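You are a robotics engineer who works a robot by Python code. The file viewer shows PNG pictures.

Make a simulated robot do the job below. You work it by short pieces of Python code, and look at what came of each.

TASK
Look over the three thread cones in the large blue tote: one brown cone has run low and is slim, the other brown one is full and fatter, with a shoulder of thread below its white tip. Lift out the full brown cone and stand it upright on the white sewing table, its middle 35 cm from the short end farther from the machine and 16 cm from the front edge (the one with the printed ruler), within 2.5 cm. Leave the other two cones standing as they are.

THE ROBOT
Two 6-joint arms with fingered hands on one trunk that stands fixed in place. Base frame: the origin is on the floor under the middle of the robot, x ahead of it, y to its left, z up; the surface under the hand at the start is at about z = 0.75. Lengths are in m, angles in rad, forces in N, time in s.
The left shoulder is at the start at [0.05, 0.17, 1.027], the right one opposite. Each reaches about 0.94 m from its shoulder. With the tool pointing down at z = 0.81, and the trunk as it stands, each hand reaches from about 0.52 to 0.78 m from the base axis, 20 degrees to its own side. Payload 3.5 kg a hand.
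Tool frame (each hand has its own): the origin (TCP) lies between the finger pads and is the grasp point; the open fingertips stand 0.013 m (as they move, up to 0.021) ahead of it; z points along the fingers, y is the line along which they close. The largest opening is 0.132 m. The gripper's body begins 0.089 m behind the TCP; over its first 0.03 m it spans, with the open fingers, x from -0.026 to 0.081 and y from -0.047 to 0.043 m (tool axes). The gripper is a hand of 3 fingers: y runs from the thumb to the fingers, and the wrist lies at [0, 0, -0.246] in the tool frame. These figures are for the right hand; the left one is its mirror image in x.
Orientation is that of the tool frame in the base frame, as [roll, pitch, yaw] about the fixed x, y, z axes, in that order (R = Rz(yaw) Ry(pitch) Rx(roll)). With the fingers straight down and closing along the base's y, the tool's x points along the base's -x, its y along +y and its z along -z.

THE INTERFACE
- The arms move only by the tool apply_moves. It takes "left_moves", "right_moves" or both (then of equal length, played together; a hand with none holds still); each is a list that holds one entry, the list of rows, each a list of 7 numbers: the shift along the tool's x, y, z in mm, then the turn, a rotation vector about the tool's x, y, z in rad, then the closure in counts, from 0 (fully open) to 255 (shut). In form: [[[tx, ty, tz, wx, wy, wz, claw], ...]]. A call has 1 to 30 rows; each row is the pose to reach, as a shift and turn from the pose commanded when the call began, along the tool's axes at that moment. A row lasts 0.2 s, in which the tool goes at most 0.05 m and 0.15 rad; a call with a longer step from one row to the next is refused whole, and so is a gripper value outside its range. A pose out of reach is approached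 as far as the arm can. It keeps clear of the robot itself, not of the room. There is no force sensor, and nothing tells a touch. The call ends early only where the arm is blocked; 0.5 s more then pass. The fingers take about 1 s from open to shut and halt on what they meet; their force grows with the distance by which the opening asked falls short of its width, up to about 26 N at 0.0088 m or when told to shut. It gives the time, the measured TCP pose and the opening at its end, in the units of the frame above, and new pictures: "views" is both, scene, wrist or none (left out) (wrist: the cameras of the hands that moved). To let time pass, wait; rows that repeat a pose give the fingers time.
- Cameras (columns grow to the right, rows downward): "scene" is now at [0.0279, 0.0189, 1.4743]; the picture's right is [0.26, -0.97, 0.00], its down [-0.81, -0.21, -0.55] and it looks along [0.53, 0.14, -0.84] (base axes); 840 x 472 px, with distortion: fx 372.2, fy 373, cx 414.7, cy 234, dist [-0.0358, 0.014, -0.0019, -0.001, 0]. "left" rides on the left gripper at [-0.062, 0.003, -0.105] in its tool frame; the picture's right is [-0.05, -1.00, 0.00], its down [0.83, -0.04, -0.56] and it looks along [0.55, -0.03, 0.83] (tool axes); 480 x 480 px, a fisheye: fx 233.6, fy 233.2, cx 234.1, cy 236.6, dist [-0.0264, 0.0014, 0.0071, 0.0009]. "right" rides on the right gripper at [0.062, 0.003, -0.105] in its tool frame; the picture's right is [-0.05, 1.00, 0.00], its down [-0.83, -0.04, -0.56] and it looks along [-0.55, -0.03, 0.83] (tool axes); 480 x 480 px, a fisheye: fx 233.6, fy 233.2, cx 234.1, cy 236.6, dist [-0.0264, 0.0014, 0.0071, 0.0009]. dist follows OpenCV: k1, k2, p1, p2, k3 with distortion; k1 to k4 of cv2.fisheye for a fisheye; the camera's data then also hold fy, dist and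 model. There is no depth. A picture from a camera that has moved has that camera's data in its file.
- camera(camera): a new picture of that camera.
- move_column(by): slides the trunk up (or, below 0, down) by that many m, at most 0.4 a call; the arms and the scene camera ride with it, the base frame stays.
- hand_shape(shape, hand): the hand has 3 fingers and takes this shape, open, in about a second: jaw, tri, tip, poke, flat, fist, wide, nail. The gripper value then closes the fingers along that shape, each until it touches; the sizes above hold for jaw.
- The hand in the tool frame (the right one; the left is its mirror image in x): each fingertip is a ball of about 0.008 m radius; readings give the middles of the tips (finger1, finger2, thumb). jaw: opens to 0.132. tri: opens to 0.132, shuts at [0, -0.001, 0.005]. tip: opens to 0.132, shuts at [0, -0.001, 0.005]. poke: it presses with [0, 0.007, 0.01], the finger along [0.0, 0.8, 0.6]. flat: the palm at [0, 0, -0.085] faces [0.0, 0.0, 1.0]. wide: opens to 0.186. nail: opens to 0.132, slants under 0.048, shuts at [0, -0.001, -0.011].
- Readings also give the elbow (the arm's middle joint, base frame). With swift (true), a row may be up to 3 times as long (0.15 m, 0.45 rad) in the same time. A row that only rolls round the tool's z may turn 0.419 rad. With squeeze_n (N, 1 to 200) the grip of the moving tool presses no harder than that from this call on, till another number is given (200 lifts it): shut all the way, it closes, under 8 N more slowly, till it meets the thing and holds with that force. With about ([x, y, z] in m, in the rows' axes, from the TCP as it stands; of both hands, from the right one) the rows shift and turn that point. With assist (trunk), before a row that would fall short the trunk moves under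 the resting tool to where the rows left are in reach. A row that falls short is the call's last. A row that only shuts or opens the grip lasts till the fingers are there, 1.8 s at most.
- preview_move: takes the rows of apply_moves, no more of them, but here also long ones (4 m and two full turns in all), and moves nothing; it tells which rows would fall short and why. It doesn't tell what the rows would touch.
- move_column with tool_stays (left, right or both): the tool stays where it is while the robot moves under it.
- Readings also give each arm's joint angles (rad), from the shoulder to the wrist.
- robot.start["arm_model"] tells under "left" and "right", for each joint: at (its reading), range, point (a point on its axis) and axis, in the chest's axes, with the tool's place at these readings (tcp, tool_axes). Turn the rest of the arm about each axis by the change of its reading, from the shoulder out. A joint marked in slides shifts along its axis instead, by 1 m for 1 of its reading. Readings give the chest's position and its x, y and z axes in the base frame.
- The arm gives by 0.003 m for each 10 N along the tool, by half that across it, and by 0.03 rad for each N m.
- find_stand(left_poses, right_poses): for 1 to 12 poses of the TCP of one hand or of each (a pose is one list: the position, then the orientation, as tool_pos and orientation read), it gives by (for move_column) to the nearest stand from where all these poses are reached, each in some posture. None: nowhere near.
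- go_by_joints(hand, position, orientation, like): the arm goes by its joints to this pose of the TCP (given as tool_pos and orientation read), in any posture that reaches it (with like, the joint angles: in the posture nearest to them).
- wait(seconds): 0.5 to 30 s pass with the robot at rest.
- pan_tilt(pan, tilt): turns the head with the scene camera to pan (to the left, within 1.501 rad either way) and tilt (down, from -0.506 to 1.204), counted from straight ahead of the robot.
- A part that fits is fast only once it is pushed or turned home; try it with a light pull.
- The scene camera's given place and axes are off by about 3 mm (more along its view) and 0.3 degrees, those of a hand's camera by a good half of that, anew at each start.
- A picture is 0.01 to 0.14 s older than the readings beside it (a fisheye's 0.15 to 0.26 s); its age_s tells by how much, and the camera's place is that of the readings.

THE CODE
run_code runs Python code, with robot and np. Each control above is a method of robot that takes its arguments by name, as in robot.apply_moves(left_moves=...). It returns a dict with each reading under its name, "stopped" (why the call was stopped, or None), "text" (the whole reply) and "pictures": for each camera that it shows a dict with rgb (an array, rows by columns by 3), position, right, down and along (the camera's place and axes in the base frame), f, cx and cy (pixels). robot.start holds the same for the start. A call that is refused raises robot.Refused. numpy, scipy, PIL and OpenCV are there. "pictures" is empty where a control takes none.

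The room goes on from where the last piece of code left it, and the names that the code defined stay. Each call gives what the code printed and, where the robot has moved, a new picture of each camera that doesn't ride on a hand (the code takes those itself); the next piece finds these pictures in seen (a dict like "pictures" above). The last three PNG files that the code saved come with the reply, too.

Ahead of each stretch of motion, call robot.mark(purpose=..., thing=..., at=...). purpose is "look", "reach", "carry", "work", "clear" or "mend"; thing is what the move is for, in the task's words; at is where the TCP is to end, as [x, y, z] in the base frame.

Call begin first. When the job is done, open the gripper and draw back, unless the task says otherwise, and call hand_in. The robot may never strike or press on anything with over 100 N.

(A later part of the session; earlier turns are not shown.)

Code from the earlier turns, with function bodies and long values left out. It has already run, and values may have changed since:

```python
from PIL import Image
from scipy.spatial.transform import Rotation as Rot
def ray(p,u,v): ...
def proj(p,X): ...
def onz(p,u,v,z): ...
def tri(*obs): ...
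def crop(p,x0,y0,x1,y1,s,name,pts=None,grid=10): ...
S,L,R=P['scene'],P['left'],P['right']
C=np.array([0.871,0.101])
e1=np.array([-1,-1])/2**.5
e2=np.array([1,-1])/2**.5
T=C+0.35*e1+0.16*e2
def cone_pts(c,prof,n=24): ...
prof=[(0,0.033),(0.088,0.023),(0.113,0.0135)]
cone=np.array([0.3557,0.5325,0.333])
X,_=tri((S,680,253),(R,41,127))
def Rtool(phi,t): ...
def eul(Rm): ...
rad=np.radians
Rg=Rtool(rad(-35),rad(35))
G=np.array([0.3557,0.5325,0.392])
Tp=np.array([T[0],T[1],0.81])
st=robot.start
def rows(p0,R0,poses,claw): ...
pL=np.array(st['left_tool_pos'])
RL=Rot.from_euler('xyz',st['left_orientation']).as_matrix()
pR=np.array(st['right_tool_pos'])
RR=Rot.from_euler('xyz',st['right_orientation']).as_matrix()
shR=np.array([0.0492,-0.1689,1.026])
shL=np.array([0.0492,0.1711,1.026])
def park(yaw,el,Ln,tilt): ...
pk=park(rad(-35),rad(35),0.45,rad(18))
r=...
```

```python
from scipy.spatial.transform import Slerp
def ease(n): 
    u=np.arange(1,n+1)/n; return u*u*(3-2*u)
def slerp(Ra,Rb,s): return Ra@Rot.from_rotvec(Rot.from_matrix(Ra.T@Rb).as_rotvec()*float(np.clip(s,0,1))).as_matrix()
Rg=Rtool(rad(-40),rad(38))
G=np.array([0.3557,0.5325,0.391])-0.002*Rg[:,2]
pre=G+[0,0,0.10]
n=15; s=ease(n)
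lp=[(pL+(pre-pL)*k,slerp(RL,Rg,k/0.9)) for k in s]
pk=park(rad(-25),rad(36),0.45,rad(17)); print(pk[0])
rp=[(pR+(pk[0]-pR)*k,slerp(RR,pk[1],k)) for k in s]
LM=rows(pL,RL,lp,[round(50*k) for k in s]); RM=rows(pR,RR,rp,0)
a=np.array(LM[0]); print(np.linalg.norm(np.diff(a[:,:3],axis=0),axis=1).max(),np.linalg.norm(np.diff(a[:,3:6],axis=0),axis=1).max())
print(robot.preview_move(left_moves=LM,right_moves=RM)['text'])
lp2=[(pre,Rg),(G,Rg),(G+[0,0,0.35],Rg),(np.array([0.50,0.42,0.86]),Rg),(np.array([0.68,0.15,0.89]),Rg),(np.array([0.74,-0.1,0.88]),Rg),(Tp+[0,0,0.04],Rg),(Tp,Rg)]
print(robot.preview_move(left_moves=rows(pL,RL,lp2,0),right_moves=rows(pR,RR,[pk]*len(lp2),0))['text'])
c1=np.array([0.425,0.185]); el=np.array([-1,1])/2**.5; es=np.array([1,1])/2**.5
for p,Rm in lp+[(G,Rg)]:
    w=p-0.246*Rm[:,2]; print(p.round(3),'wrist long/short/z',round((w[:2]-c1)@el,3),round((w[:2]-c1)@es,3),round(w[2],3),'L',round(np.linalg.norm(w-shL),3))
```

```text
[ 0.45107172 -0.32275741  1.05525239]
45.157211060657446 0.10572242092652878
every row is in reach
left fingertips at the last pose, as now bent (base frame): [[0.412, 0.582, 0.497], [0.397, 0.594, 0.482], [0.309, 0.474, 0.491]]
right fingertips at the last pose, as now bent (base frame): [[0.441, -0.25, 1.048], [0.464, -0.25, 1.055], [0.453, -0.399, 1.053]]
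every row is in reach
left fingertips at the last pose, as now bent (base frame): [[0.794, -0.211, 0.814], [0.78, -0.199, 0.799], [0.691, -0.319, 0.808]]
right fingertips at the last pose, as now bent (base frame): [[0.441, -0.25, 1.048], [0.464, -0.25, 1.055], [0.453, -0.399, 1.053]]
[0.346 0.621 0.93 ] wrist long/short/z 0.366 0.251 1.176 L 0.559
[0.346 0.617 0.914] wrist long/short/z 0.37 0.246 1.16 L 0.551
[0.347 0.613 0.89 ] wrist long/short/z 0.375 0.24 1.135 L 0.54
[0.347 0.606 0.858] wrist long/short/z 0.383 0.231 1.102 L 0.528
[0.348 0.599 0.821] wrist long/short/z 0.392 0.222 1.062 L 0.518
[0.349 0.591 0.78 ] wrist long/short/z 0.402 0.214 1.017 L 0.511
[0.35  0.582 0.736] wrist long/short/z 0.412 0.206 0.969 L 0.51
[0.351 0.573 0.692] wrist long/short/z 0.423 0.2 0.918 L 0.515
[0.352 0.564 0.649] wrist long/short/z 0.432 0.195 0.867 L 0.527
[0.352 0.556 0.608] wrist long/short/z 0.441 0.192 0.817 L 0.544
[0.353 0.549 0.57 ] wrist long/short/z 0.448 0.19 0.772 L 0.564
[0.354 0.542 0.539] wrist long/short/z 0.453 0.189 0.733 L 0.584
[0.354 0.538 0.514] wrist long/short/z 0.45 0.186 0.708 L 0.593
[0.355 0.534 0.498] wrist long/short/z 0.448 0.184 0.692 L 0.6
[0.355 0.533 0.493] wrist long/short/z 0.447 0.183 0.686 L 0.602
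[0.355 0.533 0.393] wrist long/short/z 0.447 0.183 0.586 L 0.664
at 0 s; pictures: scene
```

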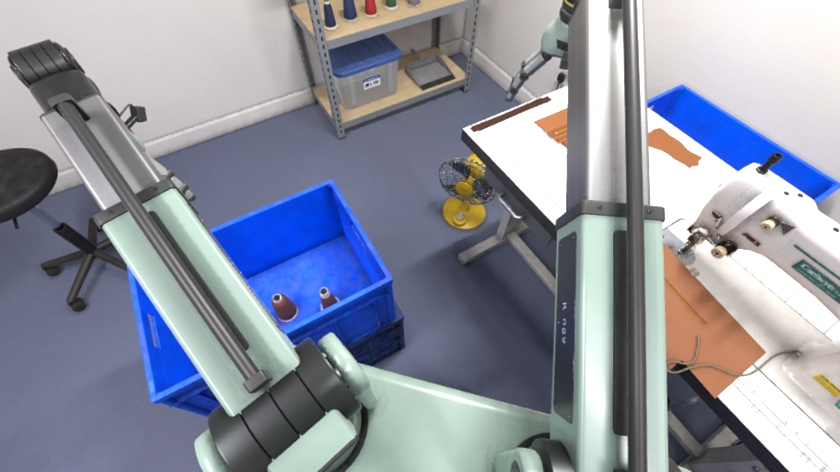

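```python
robot.mark(purpose="reach",thing="full brown thread cone",at=[float(v) for v in pre])
r1=robot.apply_moves(left_moves=LM,right_moves=RM,views="both")
print(r1['text'])
P1={c:robot.camera(camera=c)['pictures'][c] for c in ['scene','left','right']}
crop(P1['left'],0,0,480,480,2,'a.png',proj(P1['left'],cone_pts(cone,prof)),grid=40)
crop(P1['right'],0,0,480,480,2,'b.png',proj(P1['right'],[[T[0],T[1],0.75],[C[0],C[1],0.75]]),grid=40)
```

```text
time_s: 4.0
left_tool_pos: [0.3537, 0.5341, 0.4932]
left_orientation: [-3.138, 0.661, 2.443]
left_finger_gap: 0.107
left_shape: jaw
left_fingertips: [[-0.0119, 0.0615, 0.0049], [0.0126, 0.0613, 0.0045], [-0.0004, -0.0623, 0.0055]]
left_joint angles: [1.18, 0.974, 0.0, 0.182, 0.658, -1.279, -0.604]
left_elbow: [0.2065, 0.5563, 0.7454]
right_tool_pos: [0.4522, -0.3236, 1.0547]
right_orientation: [3.14, 0.294, -3.141]
right_finger_gap: 0.1318
right_shape: jaw
right_fingertips: [[0.0119, 0.0739, 0.0052], [-0.0121, 0.0732, 0.0058], [0.0002, -0.0744, 0.0039]]
right_joint angles: [0.436, 2.201, 0.0, 0.031, 0.134, -1.932, -1.946]
right_elbow: [0.3078, -0.2918, 1.2335]
left joints allow a turn about the tool's z of: [2.269, -3.491]
right joints allow a turn about the tool's z of: [4.887, -1.047]
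trunk travel left (down, up): [-0.512, 0.198]
chest position: [-0.0011, 0.0014, 1.0253]
chest axes: [[1.0, 0.0, 0.0003], [0.0, 1.0, -0.0003], [-0.0003, 0.0003, 1.0]]
head pan, tilt: [0.258, 0.991]
at 4 s; pictures: scene, a.png, b.png
```

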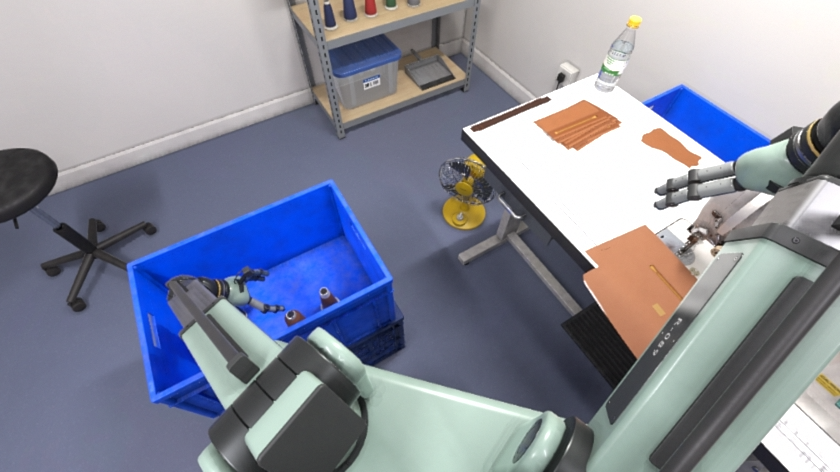

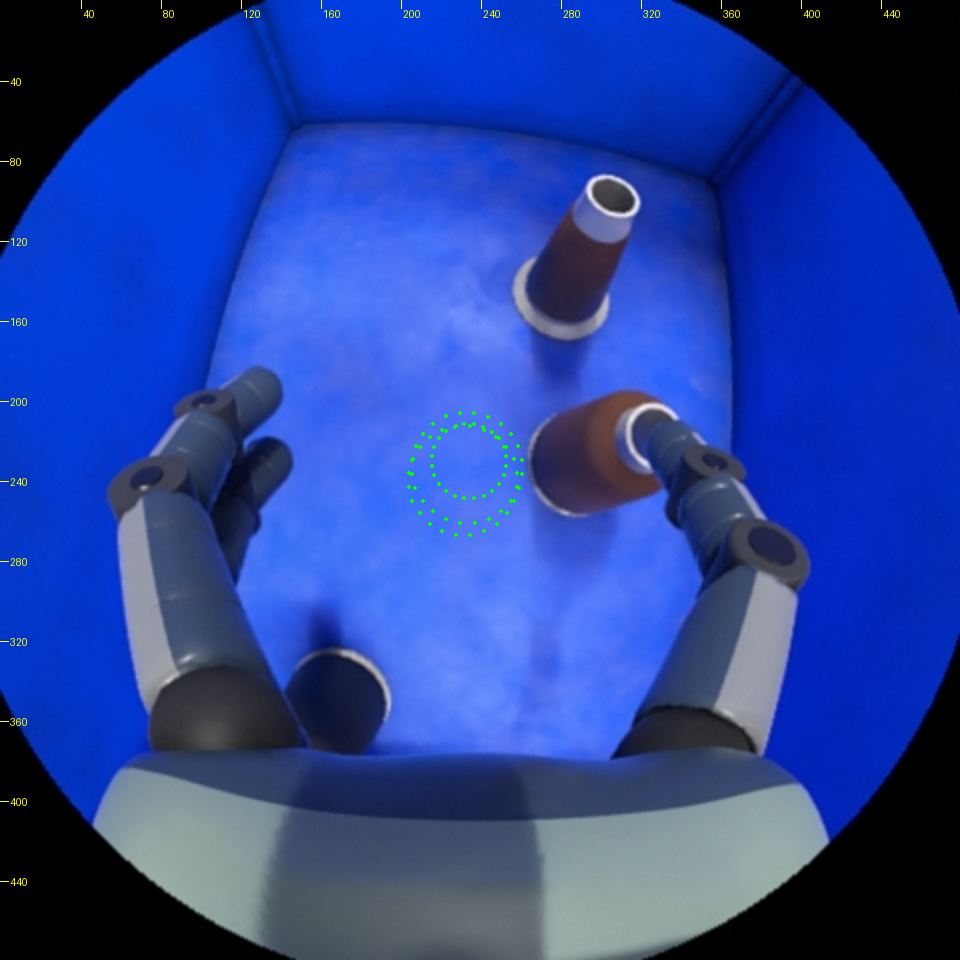

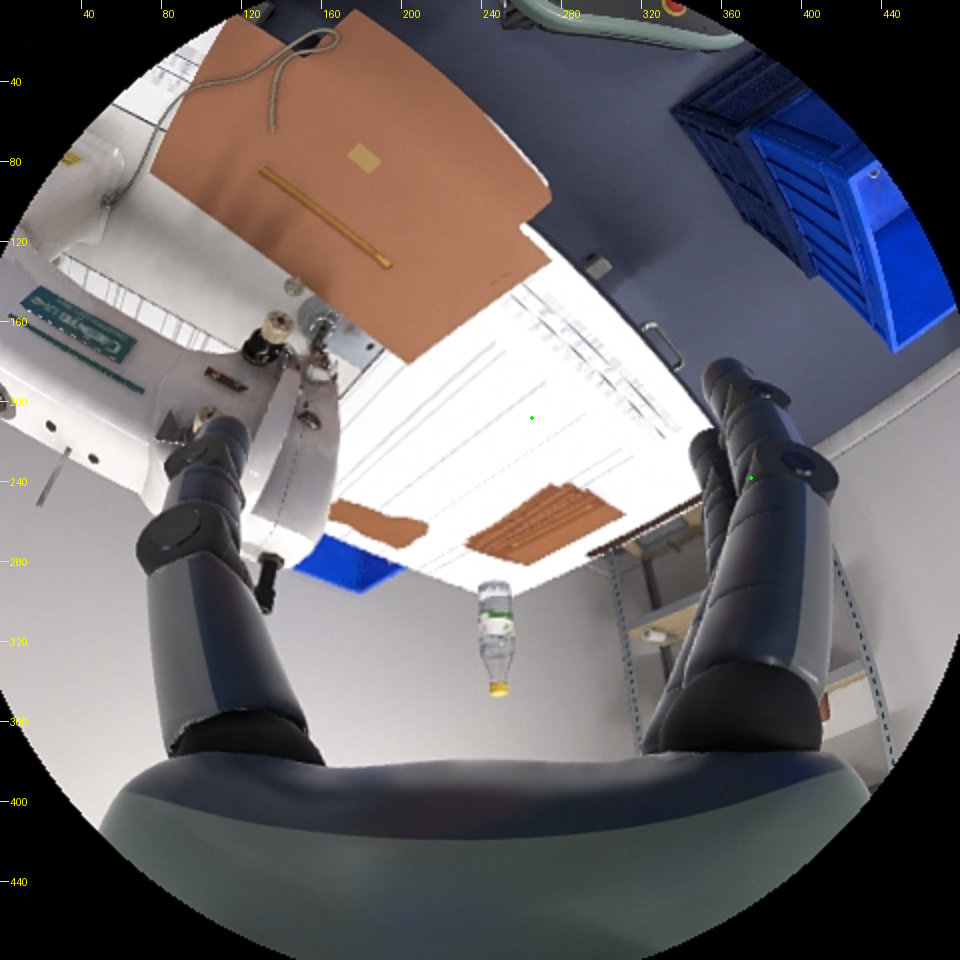

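```python
P2={c:robot.camera(camera=c)['pictures'][c] for c in ['scene','left']}
ims=[Image.fromarray(p['rgb']).crop((245,170,365,280)).resize((600,550),Image.BICUBIC) for p in (r1['pictures']['left'],P2['left'])]
W=Image.new('RGB',(1200,550)); W.paste(ims[0],(0,0)); W.paste(ims[1],(600,0)); W.save('c.png')
crop(P2['scene'],255,270,355,335,12,'a.png',proj(P2['scene'],cone_pts(cone,prof)))
crop(P2['left'],245,170,365,280,9,'b.png')
print({k:v for k,v in P2['left'].items() if k!='rgb'})
print({k:v for k,v in P2['scene'].items() if k!='rgb'})
```

```text
{'position': array([0.3454, 0.5469, 0.6124]), 'right': array([-0.6102, -0.7916,  0.0312]), 'down': array([-0.7913,  0.607 , -0.073 ]), 'along': array([ 0.0388, -0.0693, -0.9968]), 'f': 233.6, 'cx': 234.1, 'cy': 236.6, 'fy': 233.2, 'dist': array([-0.0264,  0.0014,  0.0071,  0.0009]), 'model': 'fisheye', 'age_s': 0.184}
{'position': array([0.0274, 0.0185, 1.4743]), 'right': array([ 2.560e-01, -9.667e-01,  4.000e-04]), 'down': array([-0.8084, -0.2143, -0.5482]), 'along': array([ 0.53  ,  0.14  , -0.8363]), 'f': 372.2, 'cx': 414.7, 'cy': 234.0, 'fy': 373.0, 'dist': array([-0.0358,  0.014 , -0.0019, -0.001 ,  0.    ]), 'model': 'radial', 'age_s': 0.033}
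at 4 s; pictures: c.png, a.png, b.png
```

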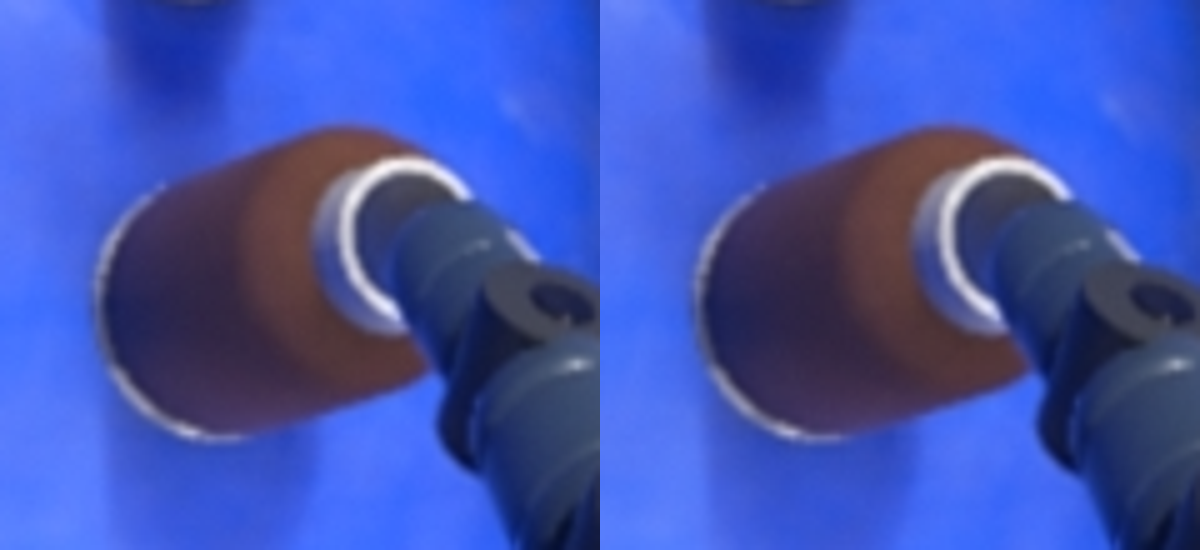

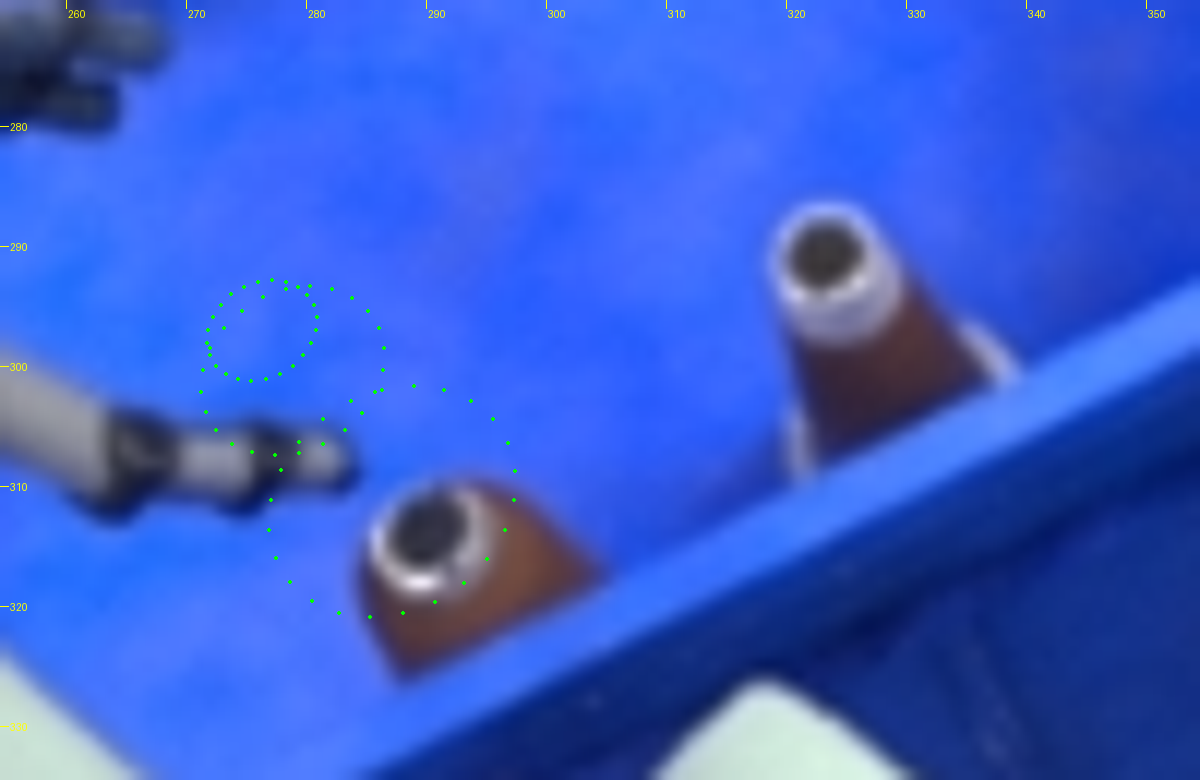

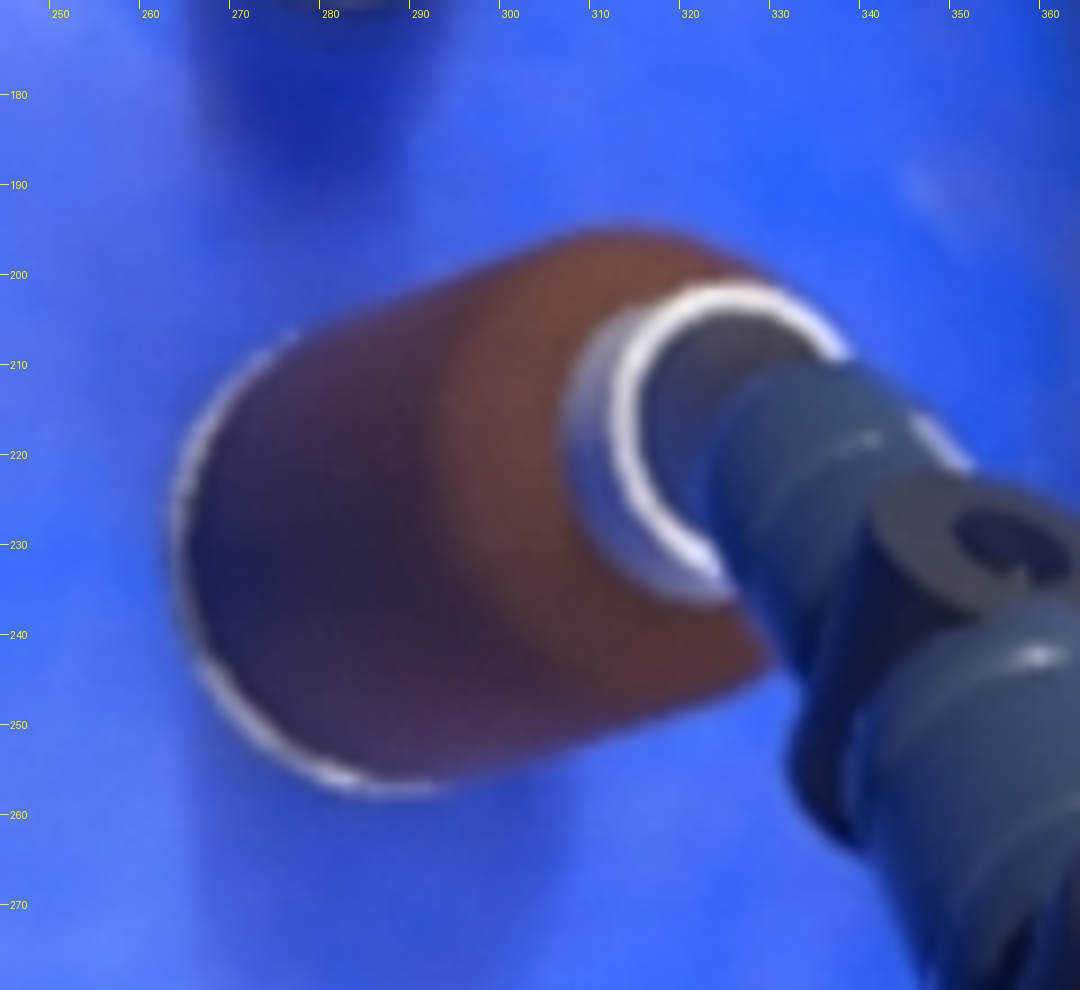

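```python
from scipy.optimize import least_squares
S2,L2=P2['scene'],P2['left']
print('top',tri((S2,290,313.6),(L2,327.5,217.5)))
def fitcirc(p,pts,z):
    Q=np.array([onz(p,u,v,z)[:2] for u,v in pts])
    f=least_squares(lambda a:np.linalg.norm(Q-a[:2],axis=1)-a[2],[*Q.mean(0),0.02]); return f.x.round(4),np.abs(f.fun).max().round(4)
print('base',fitcirc(L2,[(277,206.3),(270,211.5),(265,219),(263,228),(264,238),(268,247),(274,253.5),(282,257.5),(290,258)],0.336))
print('top ring',fitcirc(L2,[(338.5,208),(333,202.5),(326,200.6),(319,203),(314,209),(312.5,216),(314,224),(318,230),(323,234)],0.446))
print('slim top',tri((S2,323.4,290.6),(L2,306.3,97.8)), tri((L,320.4,109.3),(L2,306.3,97.8)))
print('slim base',fitcirc(L2,[(256,145),(260,158),(270,166.5),(283,169.5),(296,165),(304,153),(262,131)],0.336))
print('dark base',fitcirc(L2,[(150,328.5),(165,323.5),(180,327),(191,338),(194.5,352),(192,363)],0.336))
print('floor corners',[onz(L2,*q,0.333).round(3) for q in [(148,62),(356,91),(365,200),(106,175)]])
cone2=np.array([0.3155,0.4795,0.333])
crop(L2,245,170,365,280,9,'b.png',proj(L2,cone_pts(cone2,[(0.003,0.033),(0.088,0.024),(0.113,0.013)],36)))
crop(S2,120,220,330,420,5,'a.png')
```

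```text
top (array([0.31892166, 0.46965316, 0.44716002]), [0.0008796869538514828, 0.0008796869538514486])
base (array([0.3204, 0.4692, 0.0338]), np.float64(0.0005))
top ring (array([0.3192, 0.4685, 0.0134]), np.float64(0.0003))
slim top (array([0.41246102, 0.4044995 , 0.44558744]), [0.0004887997028255766, 0.000488799702825588]) (array([0.41293972, 0.40345578, 0.44495963]), [0.0004566510656002331, 0.0004566510656002207])
slim base (array([0.4135, 0.4064, 0.033 ]), np.float64(0.0008))
dark base (array([0.2936, 0.6819, 0.035 ]), np.float64(0.0009))
floor corners [array([0.687, 0.46 , 0.333]), array([0.429, 0.203, 0.333]), array([0.284, 0.348, 0.333]), array([0.533, 0.617, 0.333])]
at 4 s; pictures: b.png, a.png
```

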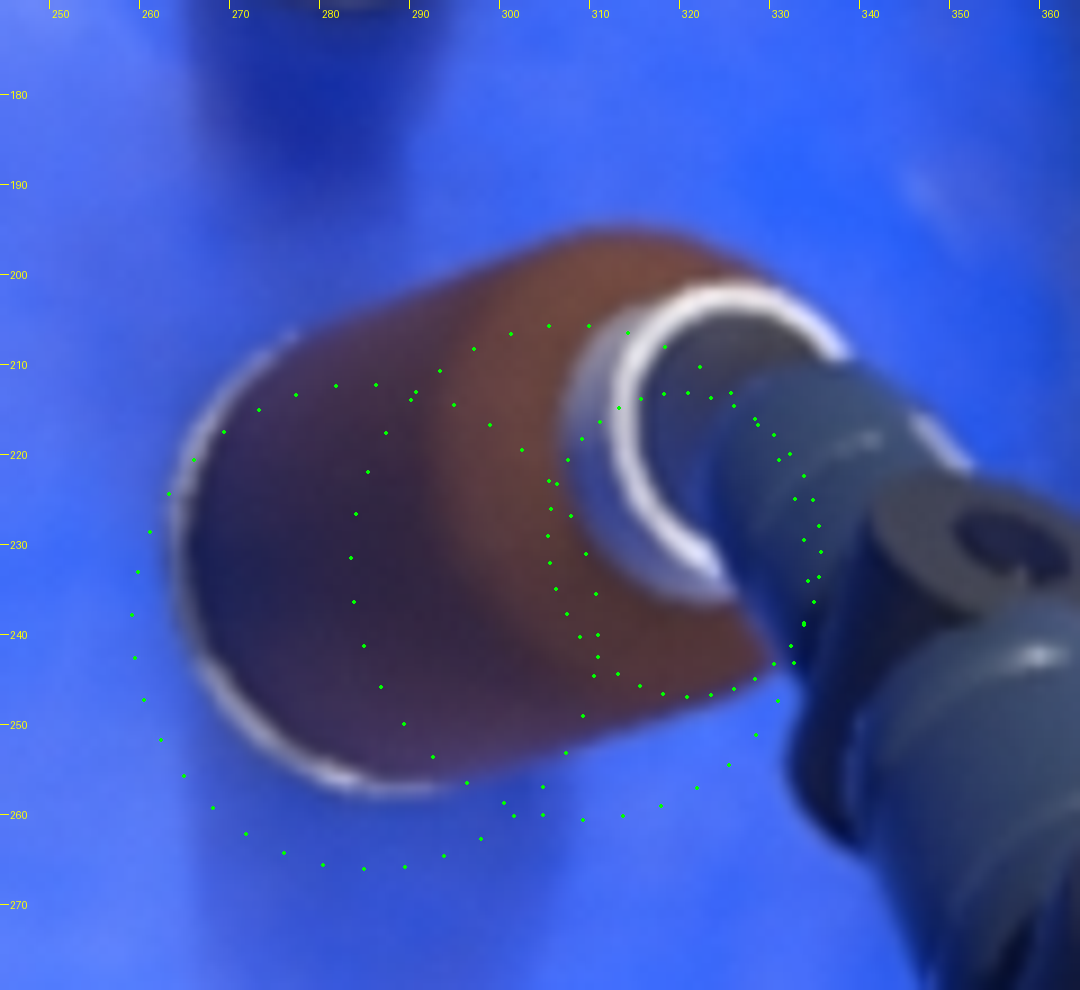

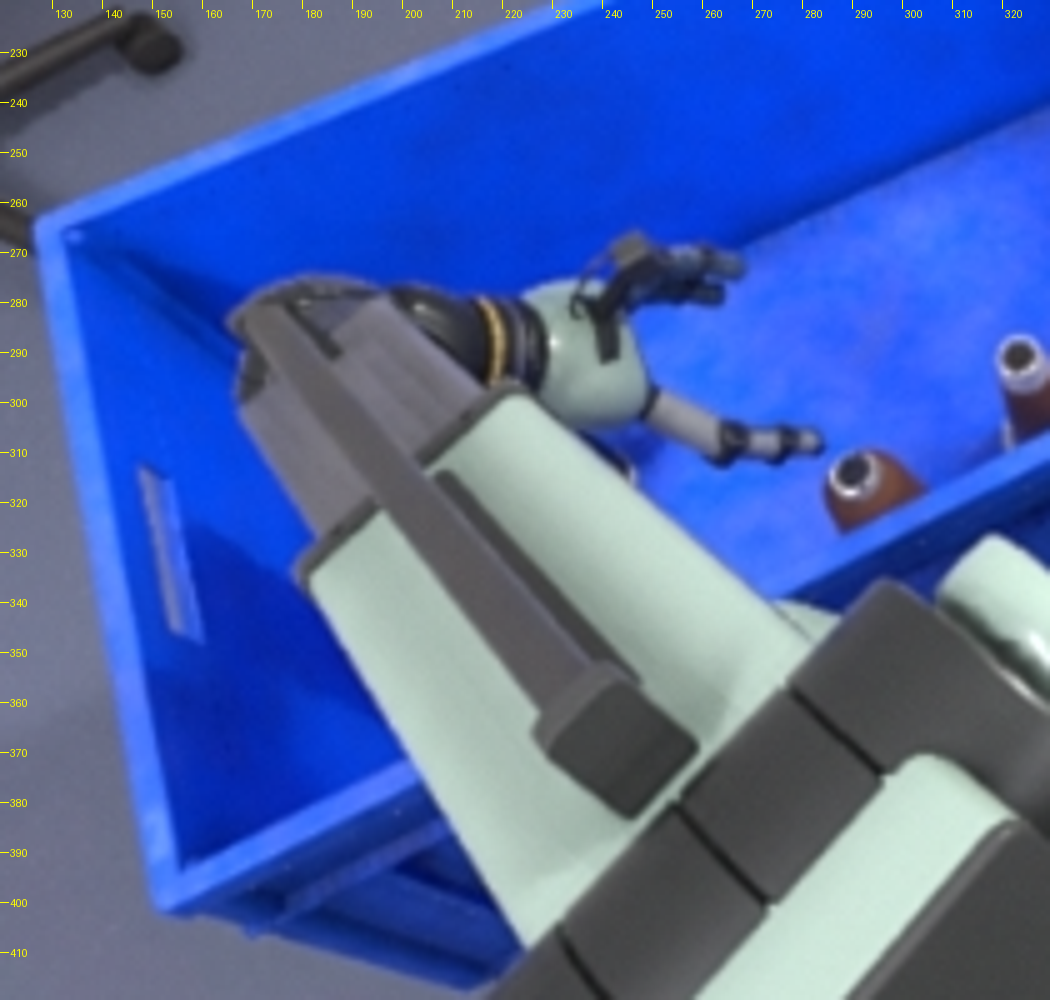

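```python
cone2=np.array([0.3196,0.4690,0.333])
Rg2=Rtool(rad(-65),rad(38))
G2=np.array([cone2[0],cone2[1],0.391])-0.002*Rg2[:,2]
cmdL=(pre.copy(),Rg.copy()); cmdR=pk
def sm(u): u=np.clip(u,0,1); return u*u*(3-2*u)
n=11; lp=[]
for i in range(1,n+1):
    u=i/n; a=sm(u/0.6); b=sm((u-0.3)/0.7)
    p=pre+(G2-pre)*np.array([a,a,b]); lp.append((p,Rtool(rad(-40-25*a),rad(38))))
def conedist(X,c,rb=0.033,rs=0.025):
    r=np.linalg.norm(X[:2]-c[:2]); h=X[2]-c[2]
    H=np.linspace(0,0.113,60); Rr=np.interp(H,[0,0.092,0.102,0.113],[rb,rs,0.015,0.0135])
    return np.min(np.hypot(np.maximum(r-Rr,0),h-H))
tips=np.array(r1['left_fingertips']); slim=np.array([0.413,0.404,0.333]); dark=np.array([0.293,0.681,0.333])
for p,Rm in lp:
    w=p-0.246*Rm[:,2]; tp=p+tips@Rm.T
    # arm line to the rim's inner edge
    q=shL+np.linspace(0,1,100)[:,None]*(w-shL); d=np.hypot((q[:,:2]-c1)@es-0.015,q[:,2]-0.614).min()
    print(p.round(3),'tip-cone',[round(conedist(x,cone2)-0.008,3) for x in tp],'slim',round(min(conedist(x,slim) for x in tp)-0.008,3),'rim',round(d,3),'wall',round(((tp[:,:2]-c1)@es).min()-0.021,3))
LM=rows(*cmdL,lp,50)
print(robot.preview_move(left_moves=LM)['text'])
crop(L2,245,170,365,280,9,'b.png',proj(L2,cone_pts(cone2,[(0.003,0.0335),(0.096,0.0245),(0.113,0.0134)],36)))
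```

```text
[0.353 0.529 0.493] tip-cone [np.float64(0.117), np.float64(0.111), np.float64(0.034)] slim 0.11 rim 0.158 wall 0.109
[0.347 0.519 0.493] tip-cone [np.float64(0.106), np.float64(0.101), np.float64(0.035)] slim 0.113 rim 0.158 wall 0.098
[0.339 0.506 0.493] tip-cone [np.float64(0.092), np.float64(0.088), np.float64(0.036)] slim 0.118 rim 0.158 wall 0.083
[0.331 0.492 0.49 ] tip-cone [np.float64(0.077), np.float64(0.072), np.float64(0.041)] slim 0.103 rim 0.155 wall 0.068
[0.324 0.479 0.48 ] tip-cone [np.float64(0.061), np.float64(0.055), np.float64(0.042)] slim 0.085 rim 0.148 wall 0.055
[0.32  0.472 0.464] tip-cone [np.float64(0.047), np.float64(0.04), np.float64(0.042)] slim 0.069 rim 0.137 wall 0.047
[0.319 0.47  0.445] tip-cone [np.float64(0.037), np.float64(0.03), np.float64(0.033)] slim 0.059 rim 0.125 wall 0.046
[0.319 0.47  0.426] tip-cone [np.float64(0.03), np.float64(0.028), np.float64(0.029)] slim 0.055 rim 0.114 wall 0.046
[0.319 0.47  0.409] tip-cone [np.float64(0.028), np.float64(0.026), np.float64(0.027)] slim 0.053 rim 0.104 wall 0.046
[0.319 0.47  0.397] tip-cone [np.float64(0.027), np.float64(0.025), np.float64(0.026)] slim 0.052 rim 0.097 wall 0.046
[0.319 0.47  0.393] tip-cone [np.float64(0.027), np.float64(0.025), np.float64(0.026)] slim 0.052 rim 0.094 wall 0.046
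every row is in reach
left fingertips at the last pose, as now bent (base frame): [[0.38, 0.484, 0.397], [0.372, 0.501, 0.382], [0.264, 0.441, 0.39]]
at 4 s; pictures: scene, b.png
```

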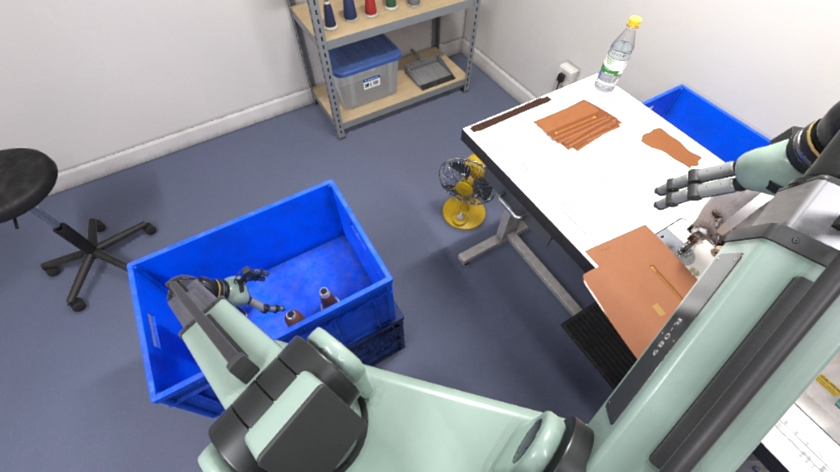

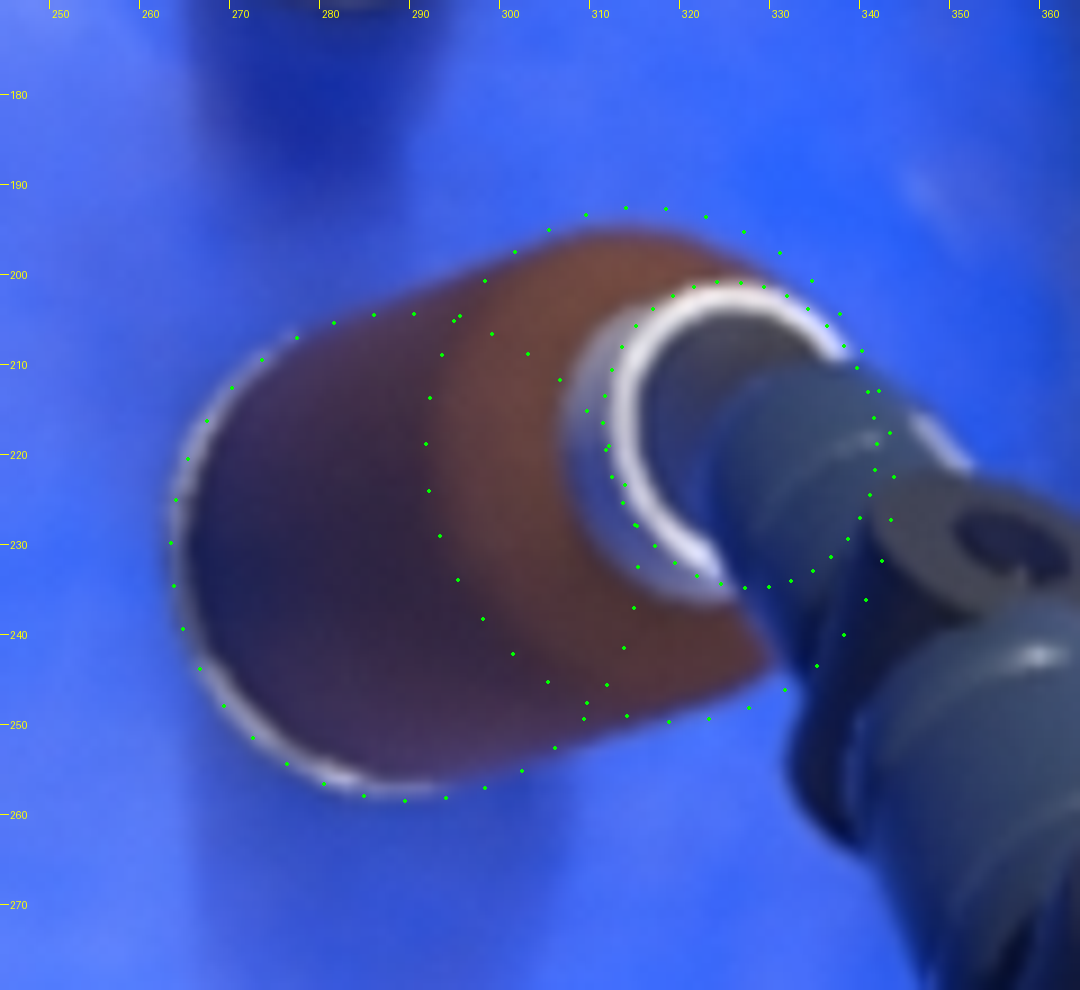

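```python
prof=[(0.003,0.0335),(0.095,0.0235),(0.113,0.0134)]
robot.mark(purpose="reach",thing="full brown thread cone",at=[float(v) for v in G2])
r2=robot.apply_moves(left_moves=LM,views="wrist"); cmdL=lp[-1]
print(r2['text'])
L3=robot.camera(camera='left')['pictures']['left']
crop(L3,0,0,480,480,2,'a.png',proj(L3,cone_pts(cone2,prof)),grid=40)
crop(L3,150,150,320,320,6,'b.png',proj(L3,cone_pts(cone2,prof)))
```

```text
time_s: 6.5
left_tool_pos: [0.3186, 0.4697, 0.3933]
left_orientation: [-3.137, 0.661, 2.012]
left_finger_gap: 0.107
left_shape: jaw
left_fingertips: [[-0.0125, 0.0614, 0.0069], [0.0124, 0.0607, 0.0059], [-0.0004, -0.0623, 0.0055]]
left_joint angles: [1.131, 0.834, 0.0, 0.23, 0.508, -1.328, -0.941]
left_elbow: [0.2254, 0.5361, 0.6539]
right_tool_pos: [0.4523, -0.3235, 1.0546]
right_orientation: [3.14, 0.292, -3.14]
right_finger_gap: 0.1318
right_shape: jaw
right_fingertips: [[0.0119, 0.0739, 0.0052], [-0.0121, 0.0732, 0.0058], [0.0002, -0.0744, 0.0039]]
right_joint angles: [0.436, 2.201, 0.0, 0.031, 0.134, -1.932, -1.946]
right_elbow: [0.3078, -0.2918, 1.2335]
left joints allow a turn about the tool's z of: [1.92, -3.84]
trunk travel left (down, up): [-0.512, 0.198]
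chest position: [-0.0011, 0.0014, 1.0253]
chest axes: [[1.0, 0.0, 0.0003], [0.0, 1.0, -0.0003], [-0.0003, 0.0003, 1.0]]
head pan, tilt: [0.258, 0.991]
at 7 s; pictures: scene, a.png, b.png
```

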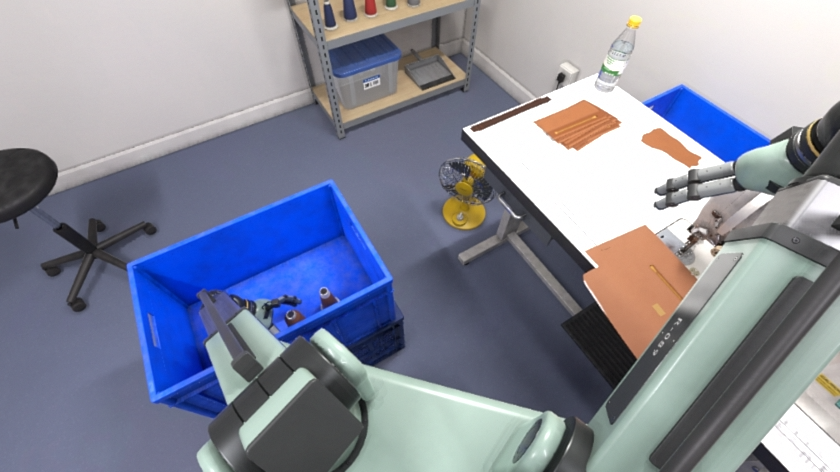

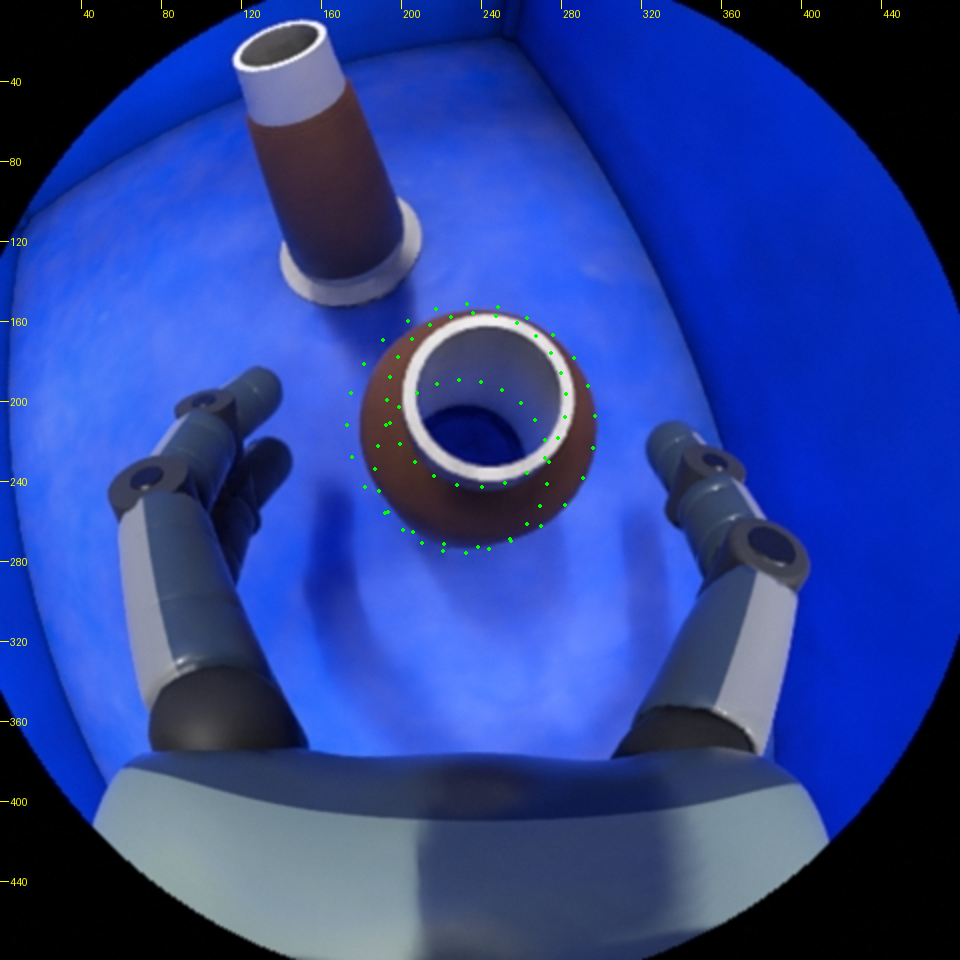

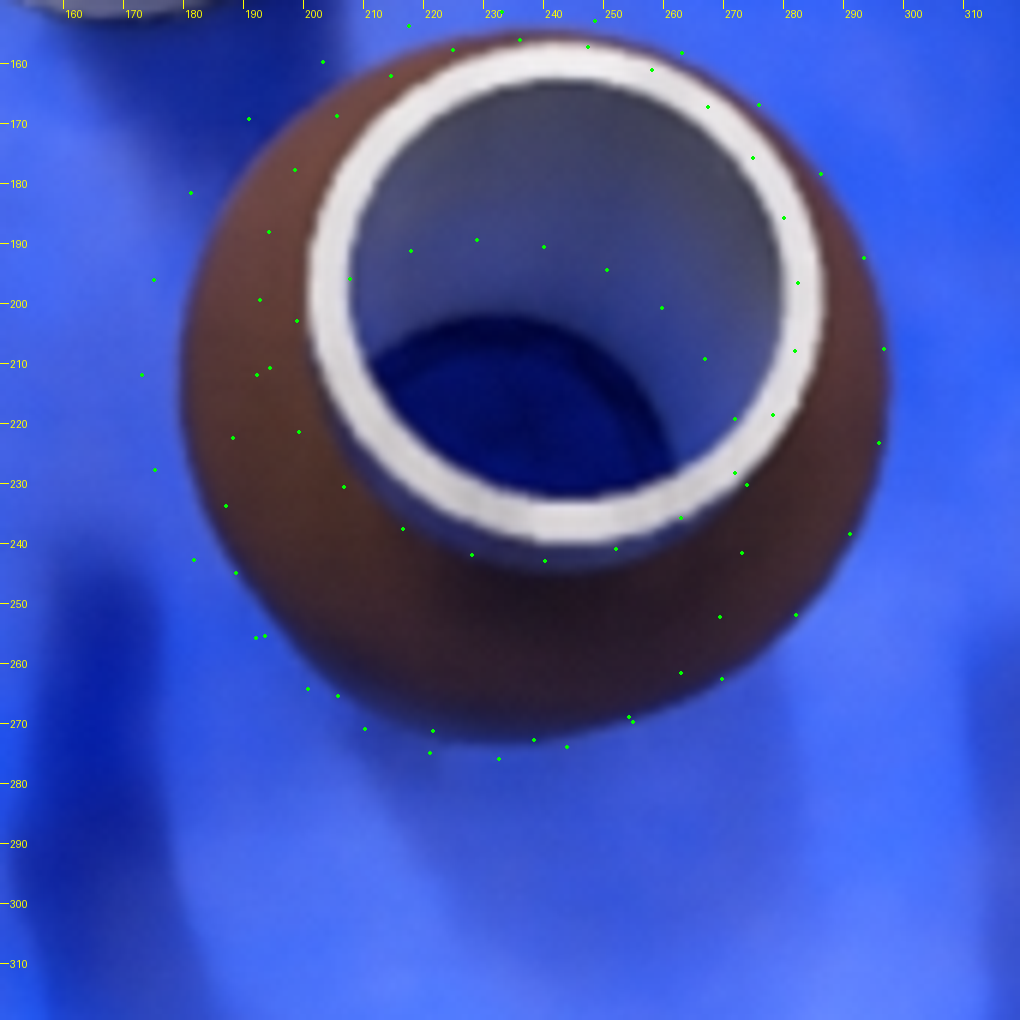

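```python
robot.mark(purpose="reach",thing="full brown thread cone",at=[float(v) for v in G2])
r3=robot.apply_moves(left_moves=[[[0,0,0,0,0,0,255]]],squeeze_n=14,views="wrist")
print(r3['text'])
L4=robot.camera(camera='left')['pictures']['left']
crop(L4,0,0,480,480,2,'a.png',proj(L4,cone_pts(cone2,prof)),grid=40)
crop(L4,150,150,320,320,6,'b.png',proj(L4,cone_pts(cone2,prof)))
```

```text
time_s: 10.3
left_tool_pos: [0.3187, 0.4699, 0.3935]
left_orientation: [-3.139, 0.661, 2.012]
left_finger_gap: 0.0462
left_shape: jaw
left_fingertips: [[-0.0114, 0.0186, 0.0048], [0.0114, 0.023, 0.0052], [-0.0002, -0.0423, 0.0034]]
left_joint angles: [1.131, 0.834, 0.0, 0.23, 0.506, -1.328, -0.941]
left_elbow: [0.2274, 0.5378, 0.6582]
right_tool_pos: [0.4523, -0.3236, 1.0546]
right_orientation: [3.14, 0.292, -3.14]
right_finger_gap: 0.1318
right_shape: jaw
right_fingertips: [[0.0119, 0.0739, 0.0052], [-0.0121, 0.0732, 0.0058], [0.0002, -0.0744, 0.0039]]
right_joint angles: [0.436, 2.201, 0.0, 0.031, 0.134, -1.932, -1.946]
right_elbow: [0.3078, -0.2918, 1.2335]
left joints allow a turn about the tool's z of: [1.92, -3.84]
trunk travel left (down, up): [-0.512, 0.198]
chest position: [-0.0011, 0.0014, 1.0253]
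chest axes: [[1.0, 0.0, 0.0003], [0.0, 1.0, -0.0003], [-0.0003, 0.0003, 1.0]]
head pan, tilt: [0.258, 0.991]
at 10 s; pictures: scene, a.png, b.png
```

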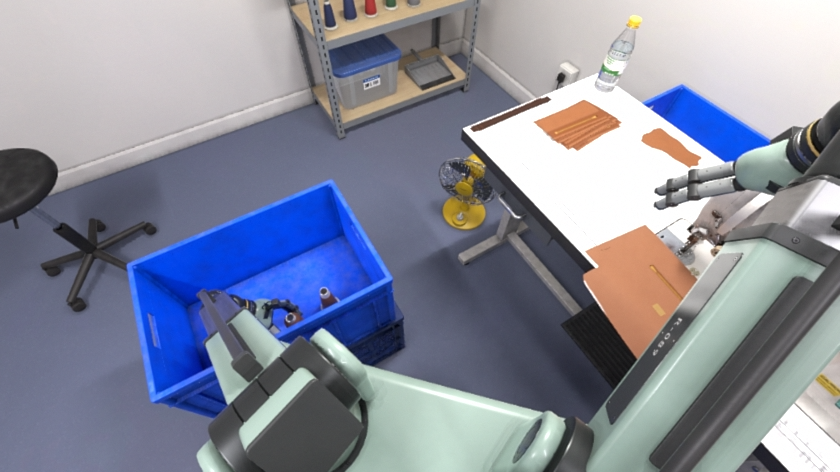

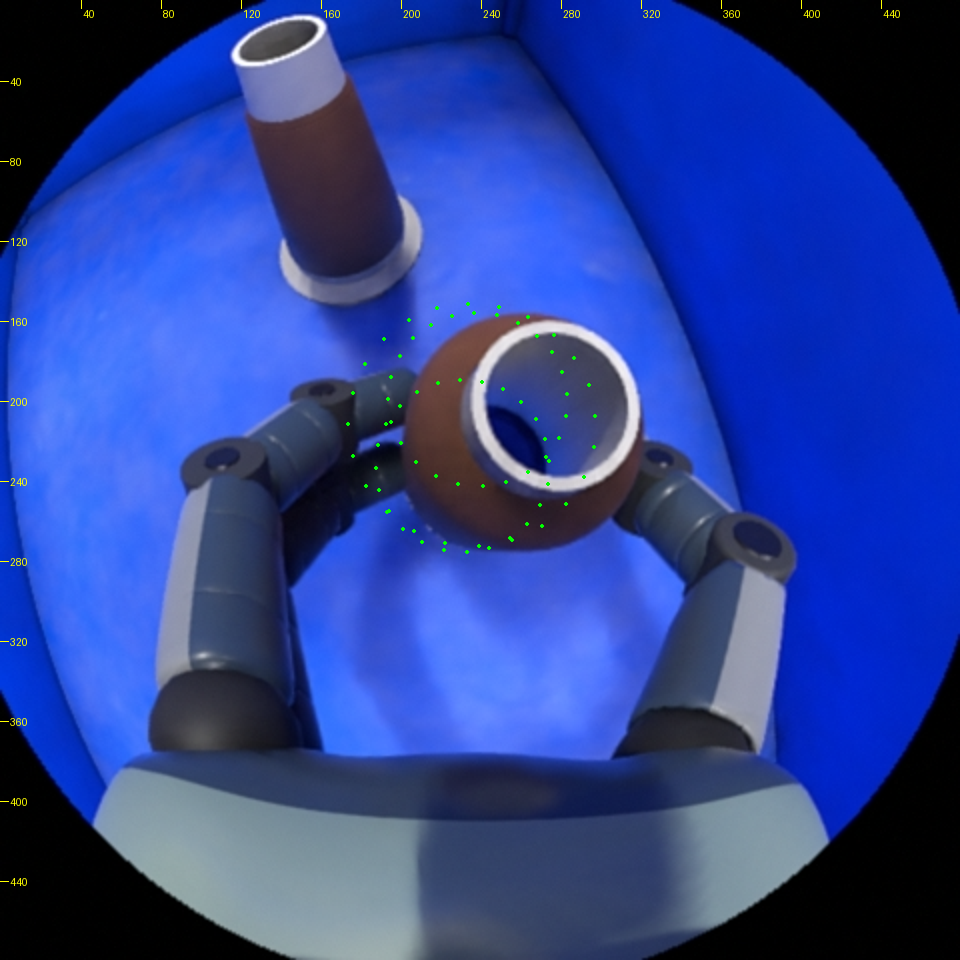

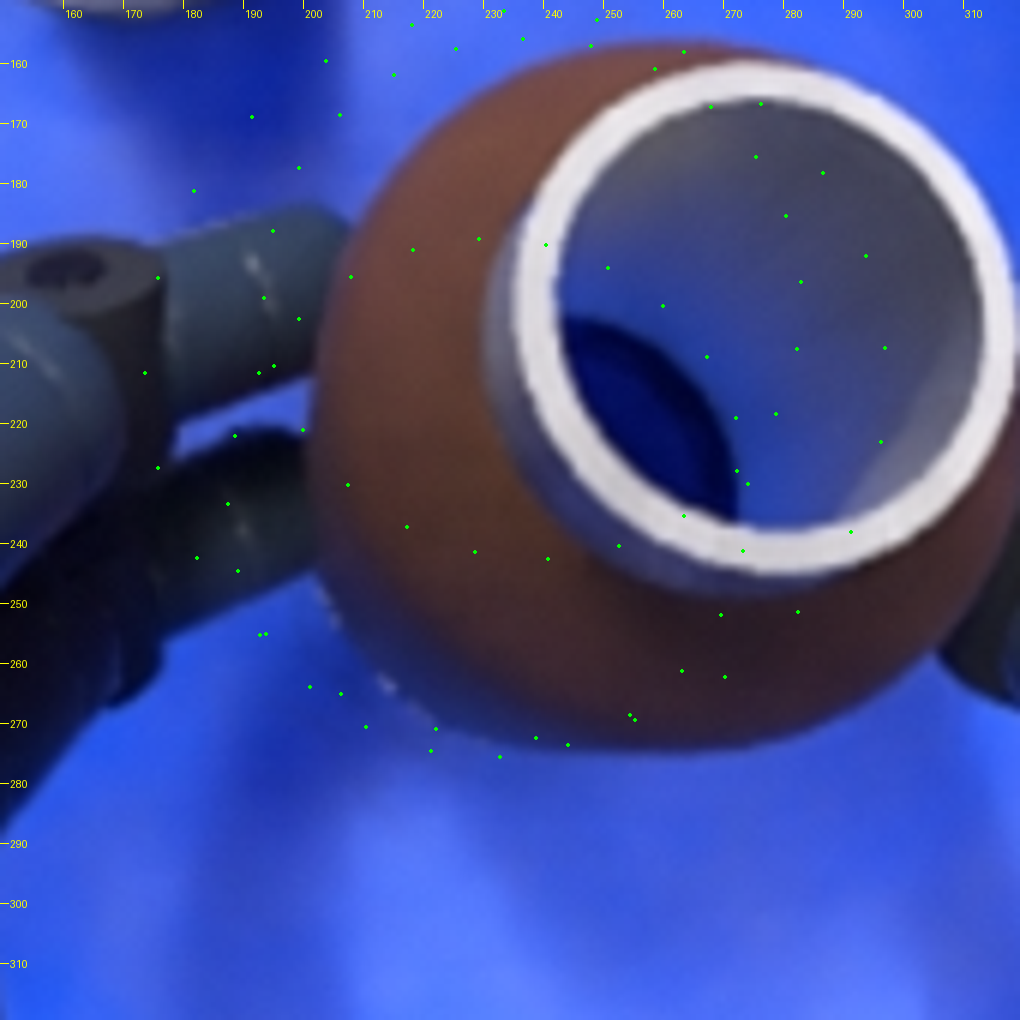

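```python
from scipy import ndimage as ndi
def ringfit(p,r=0.01215,seed=None):
    im=p['rgb'].astype(float); g=im.min(2)
    m=(g>175); m[:120]=0; m[330:]=0; m[:,:170]=0; m[:,370:]=0
    lab,nn=ndi.label(m); k=np.argmax(np.bincount(lab.ravel())[1:])+1
    vs,us=np.nonzero(lab==k); W=np.array([ray(p,u,v)[1] for u,v in zip(us,vs)]); o=np.array(p['position'])
    def res(c):
        Q=o+W*((c[2]-o[2])/W[:,2])[:,None]; return np.linalg.norm(Q[:,:2]-c[:2],axis=1)-r
    w=W.mean(0); f=least_squares(lambda c:res(c)/abs(c[2]-o[2]),o+w*0.07); return f.x,np.array([us.mean(),vs.mean()]),len(us)
for p in (L3,L4): print(ringfit(p))
print('inner bottom before',fitcirc(L3,[(211,209),(220,203.5),(231,201.5),(243,204),(253,211),(259,220),(262,227)],0.333))
print('inner bottom after',fitcirc(L4,[(243,202),(253,204),(262,210),(269,219),(272,228),(272.5,236)],0.333))
print('base after',[np.linalg.norm(onz(L4,*q,0.336)[:2]-np.array([0.3115,0.4655])).round(4) for q in [(202.5,248),(205,253),(213.5,264),(220,269)]])
```

```text
(array([0.31825403, 0.46743383, 0.444381  ]), array([243.29118774, 198.37011494]), 1305)
(array([0.30854873, 0.46423199, 0.44643254]), array([276.45182972, 203.00821509]), 1339)
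inner bottom before (array([0.3194, 0.4688, 0.0243]), np.float64(0.0003))
inner bottom after (array([0.3122, 0.4658, 0.0246]), np.float64(0.0002))
base after [np.float64(0.0327), np.float64(0.0325), np.float64(0.0326), np.float64(0.0326)]
at 10 s; pictures: none, as the robot has not moved
```

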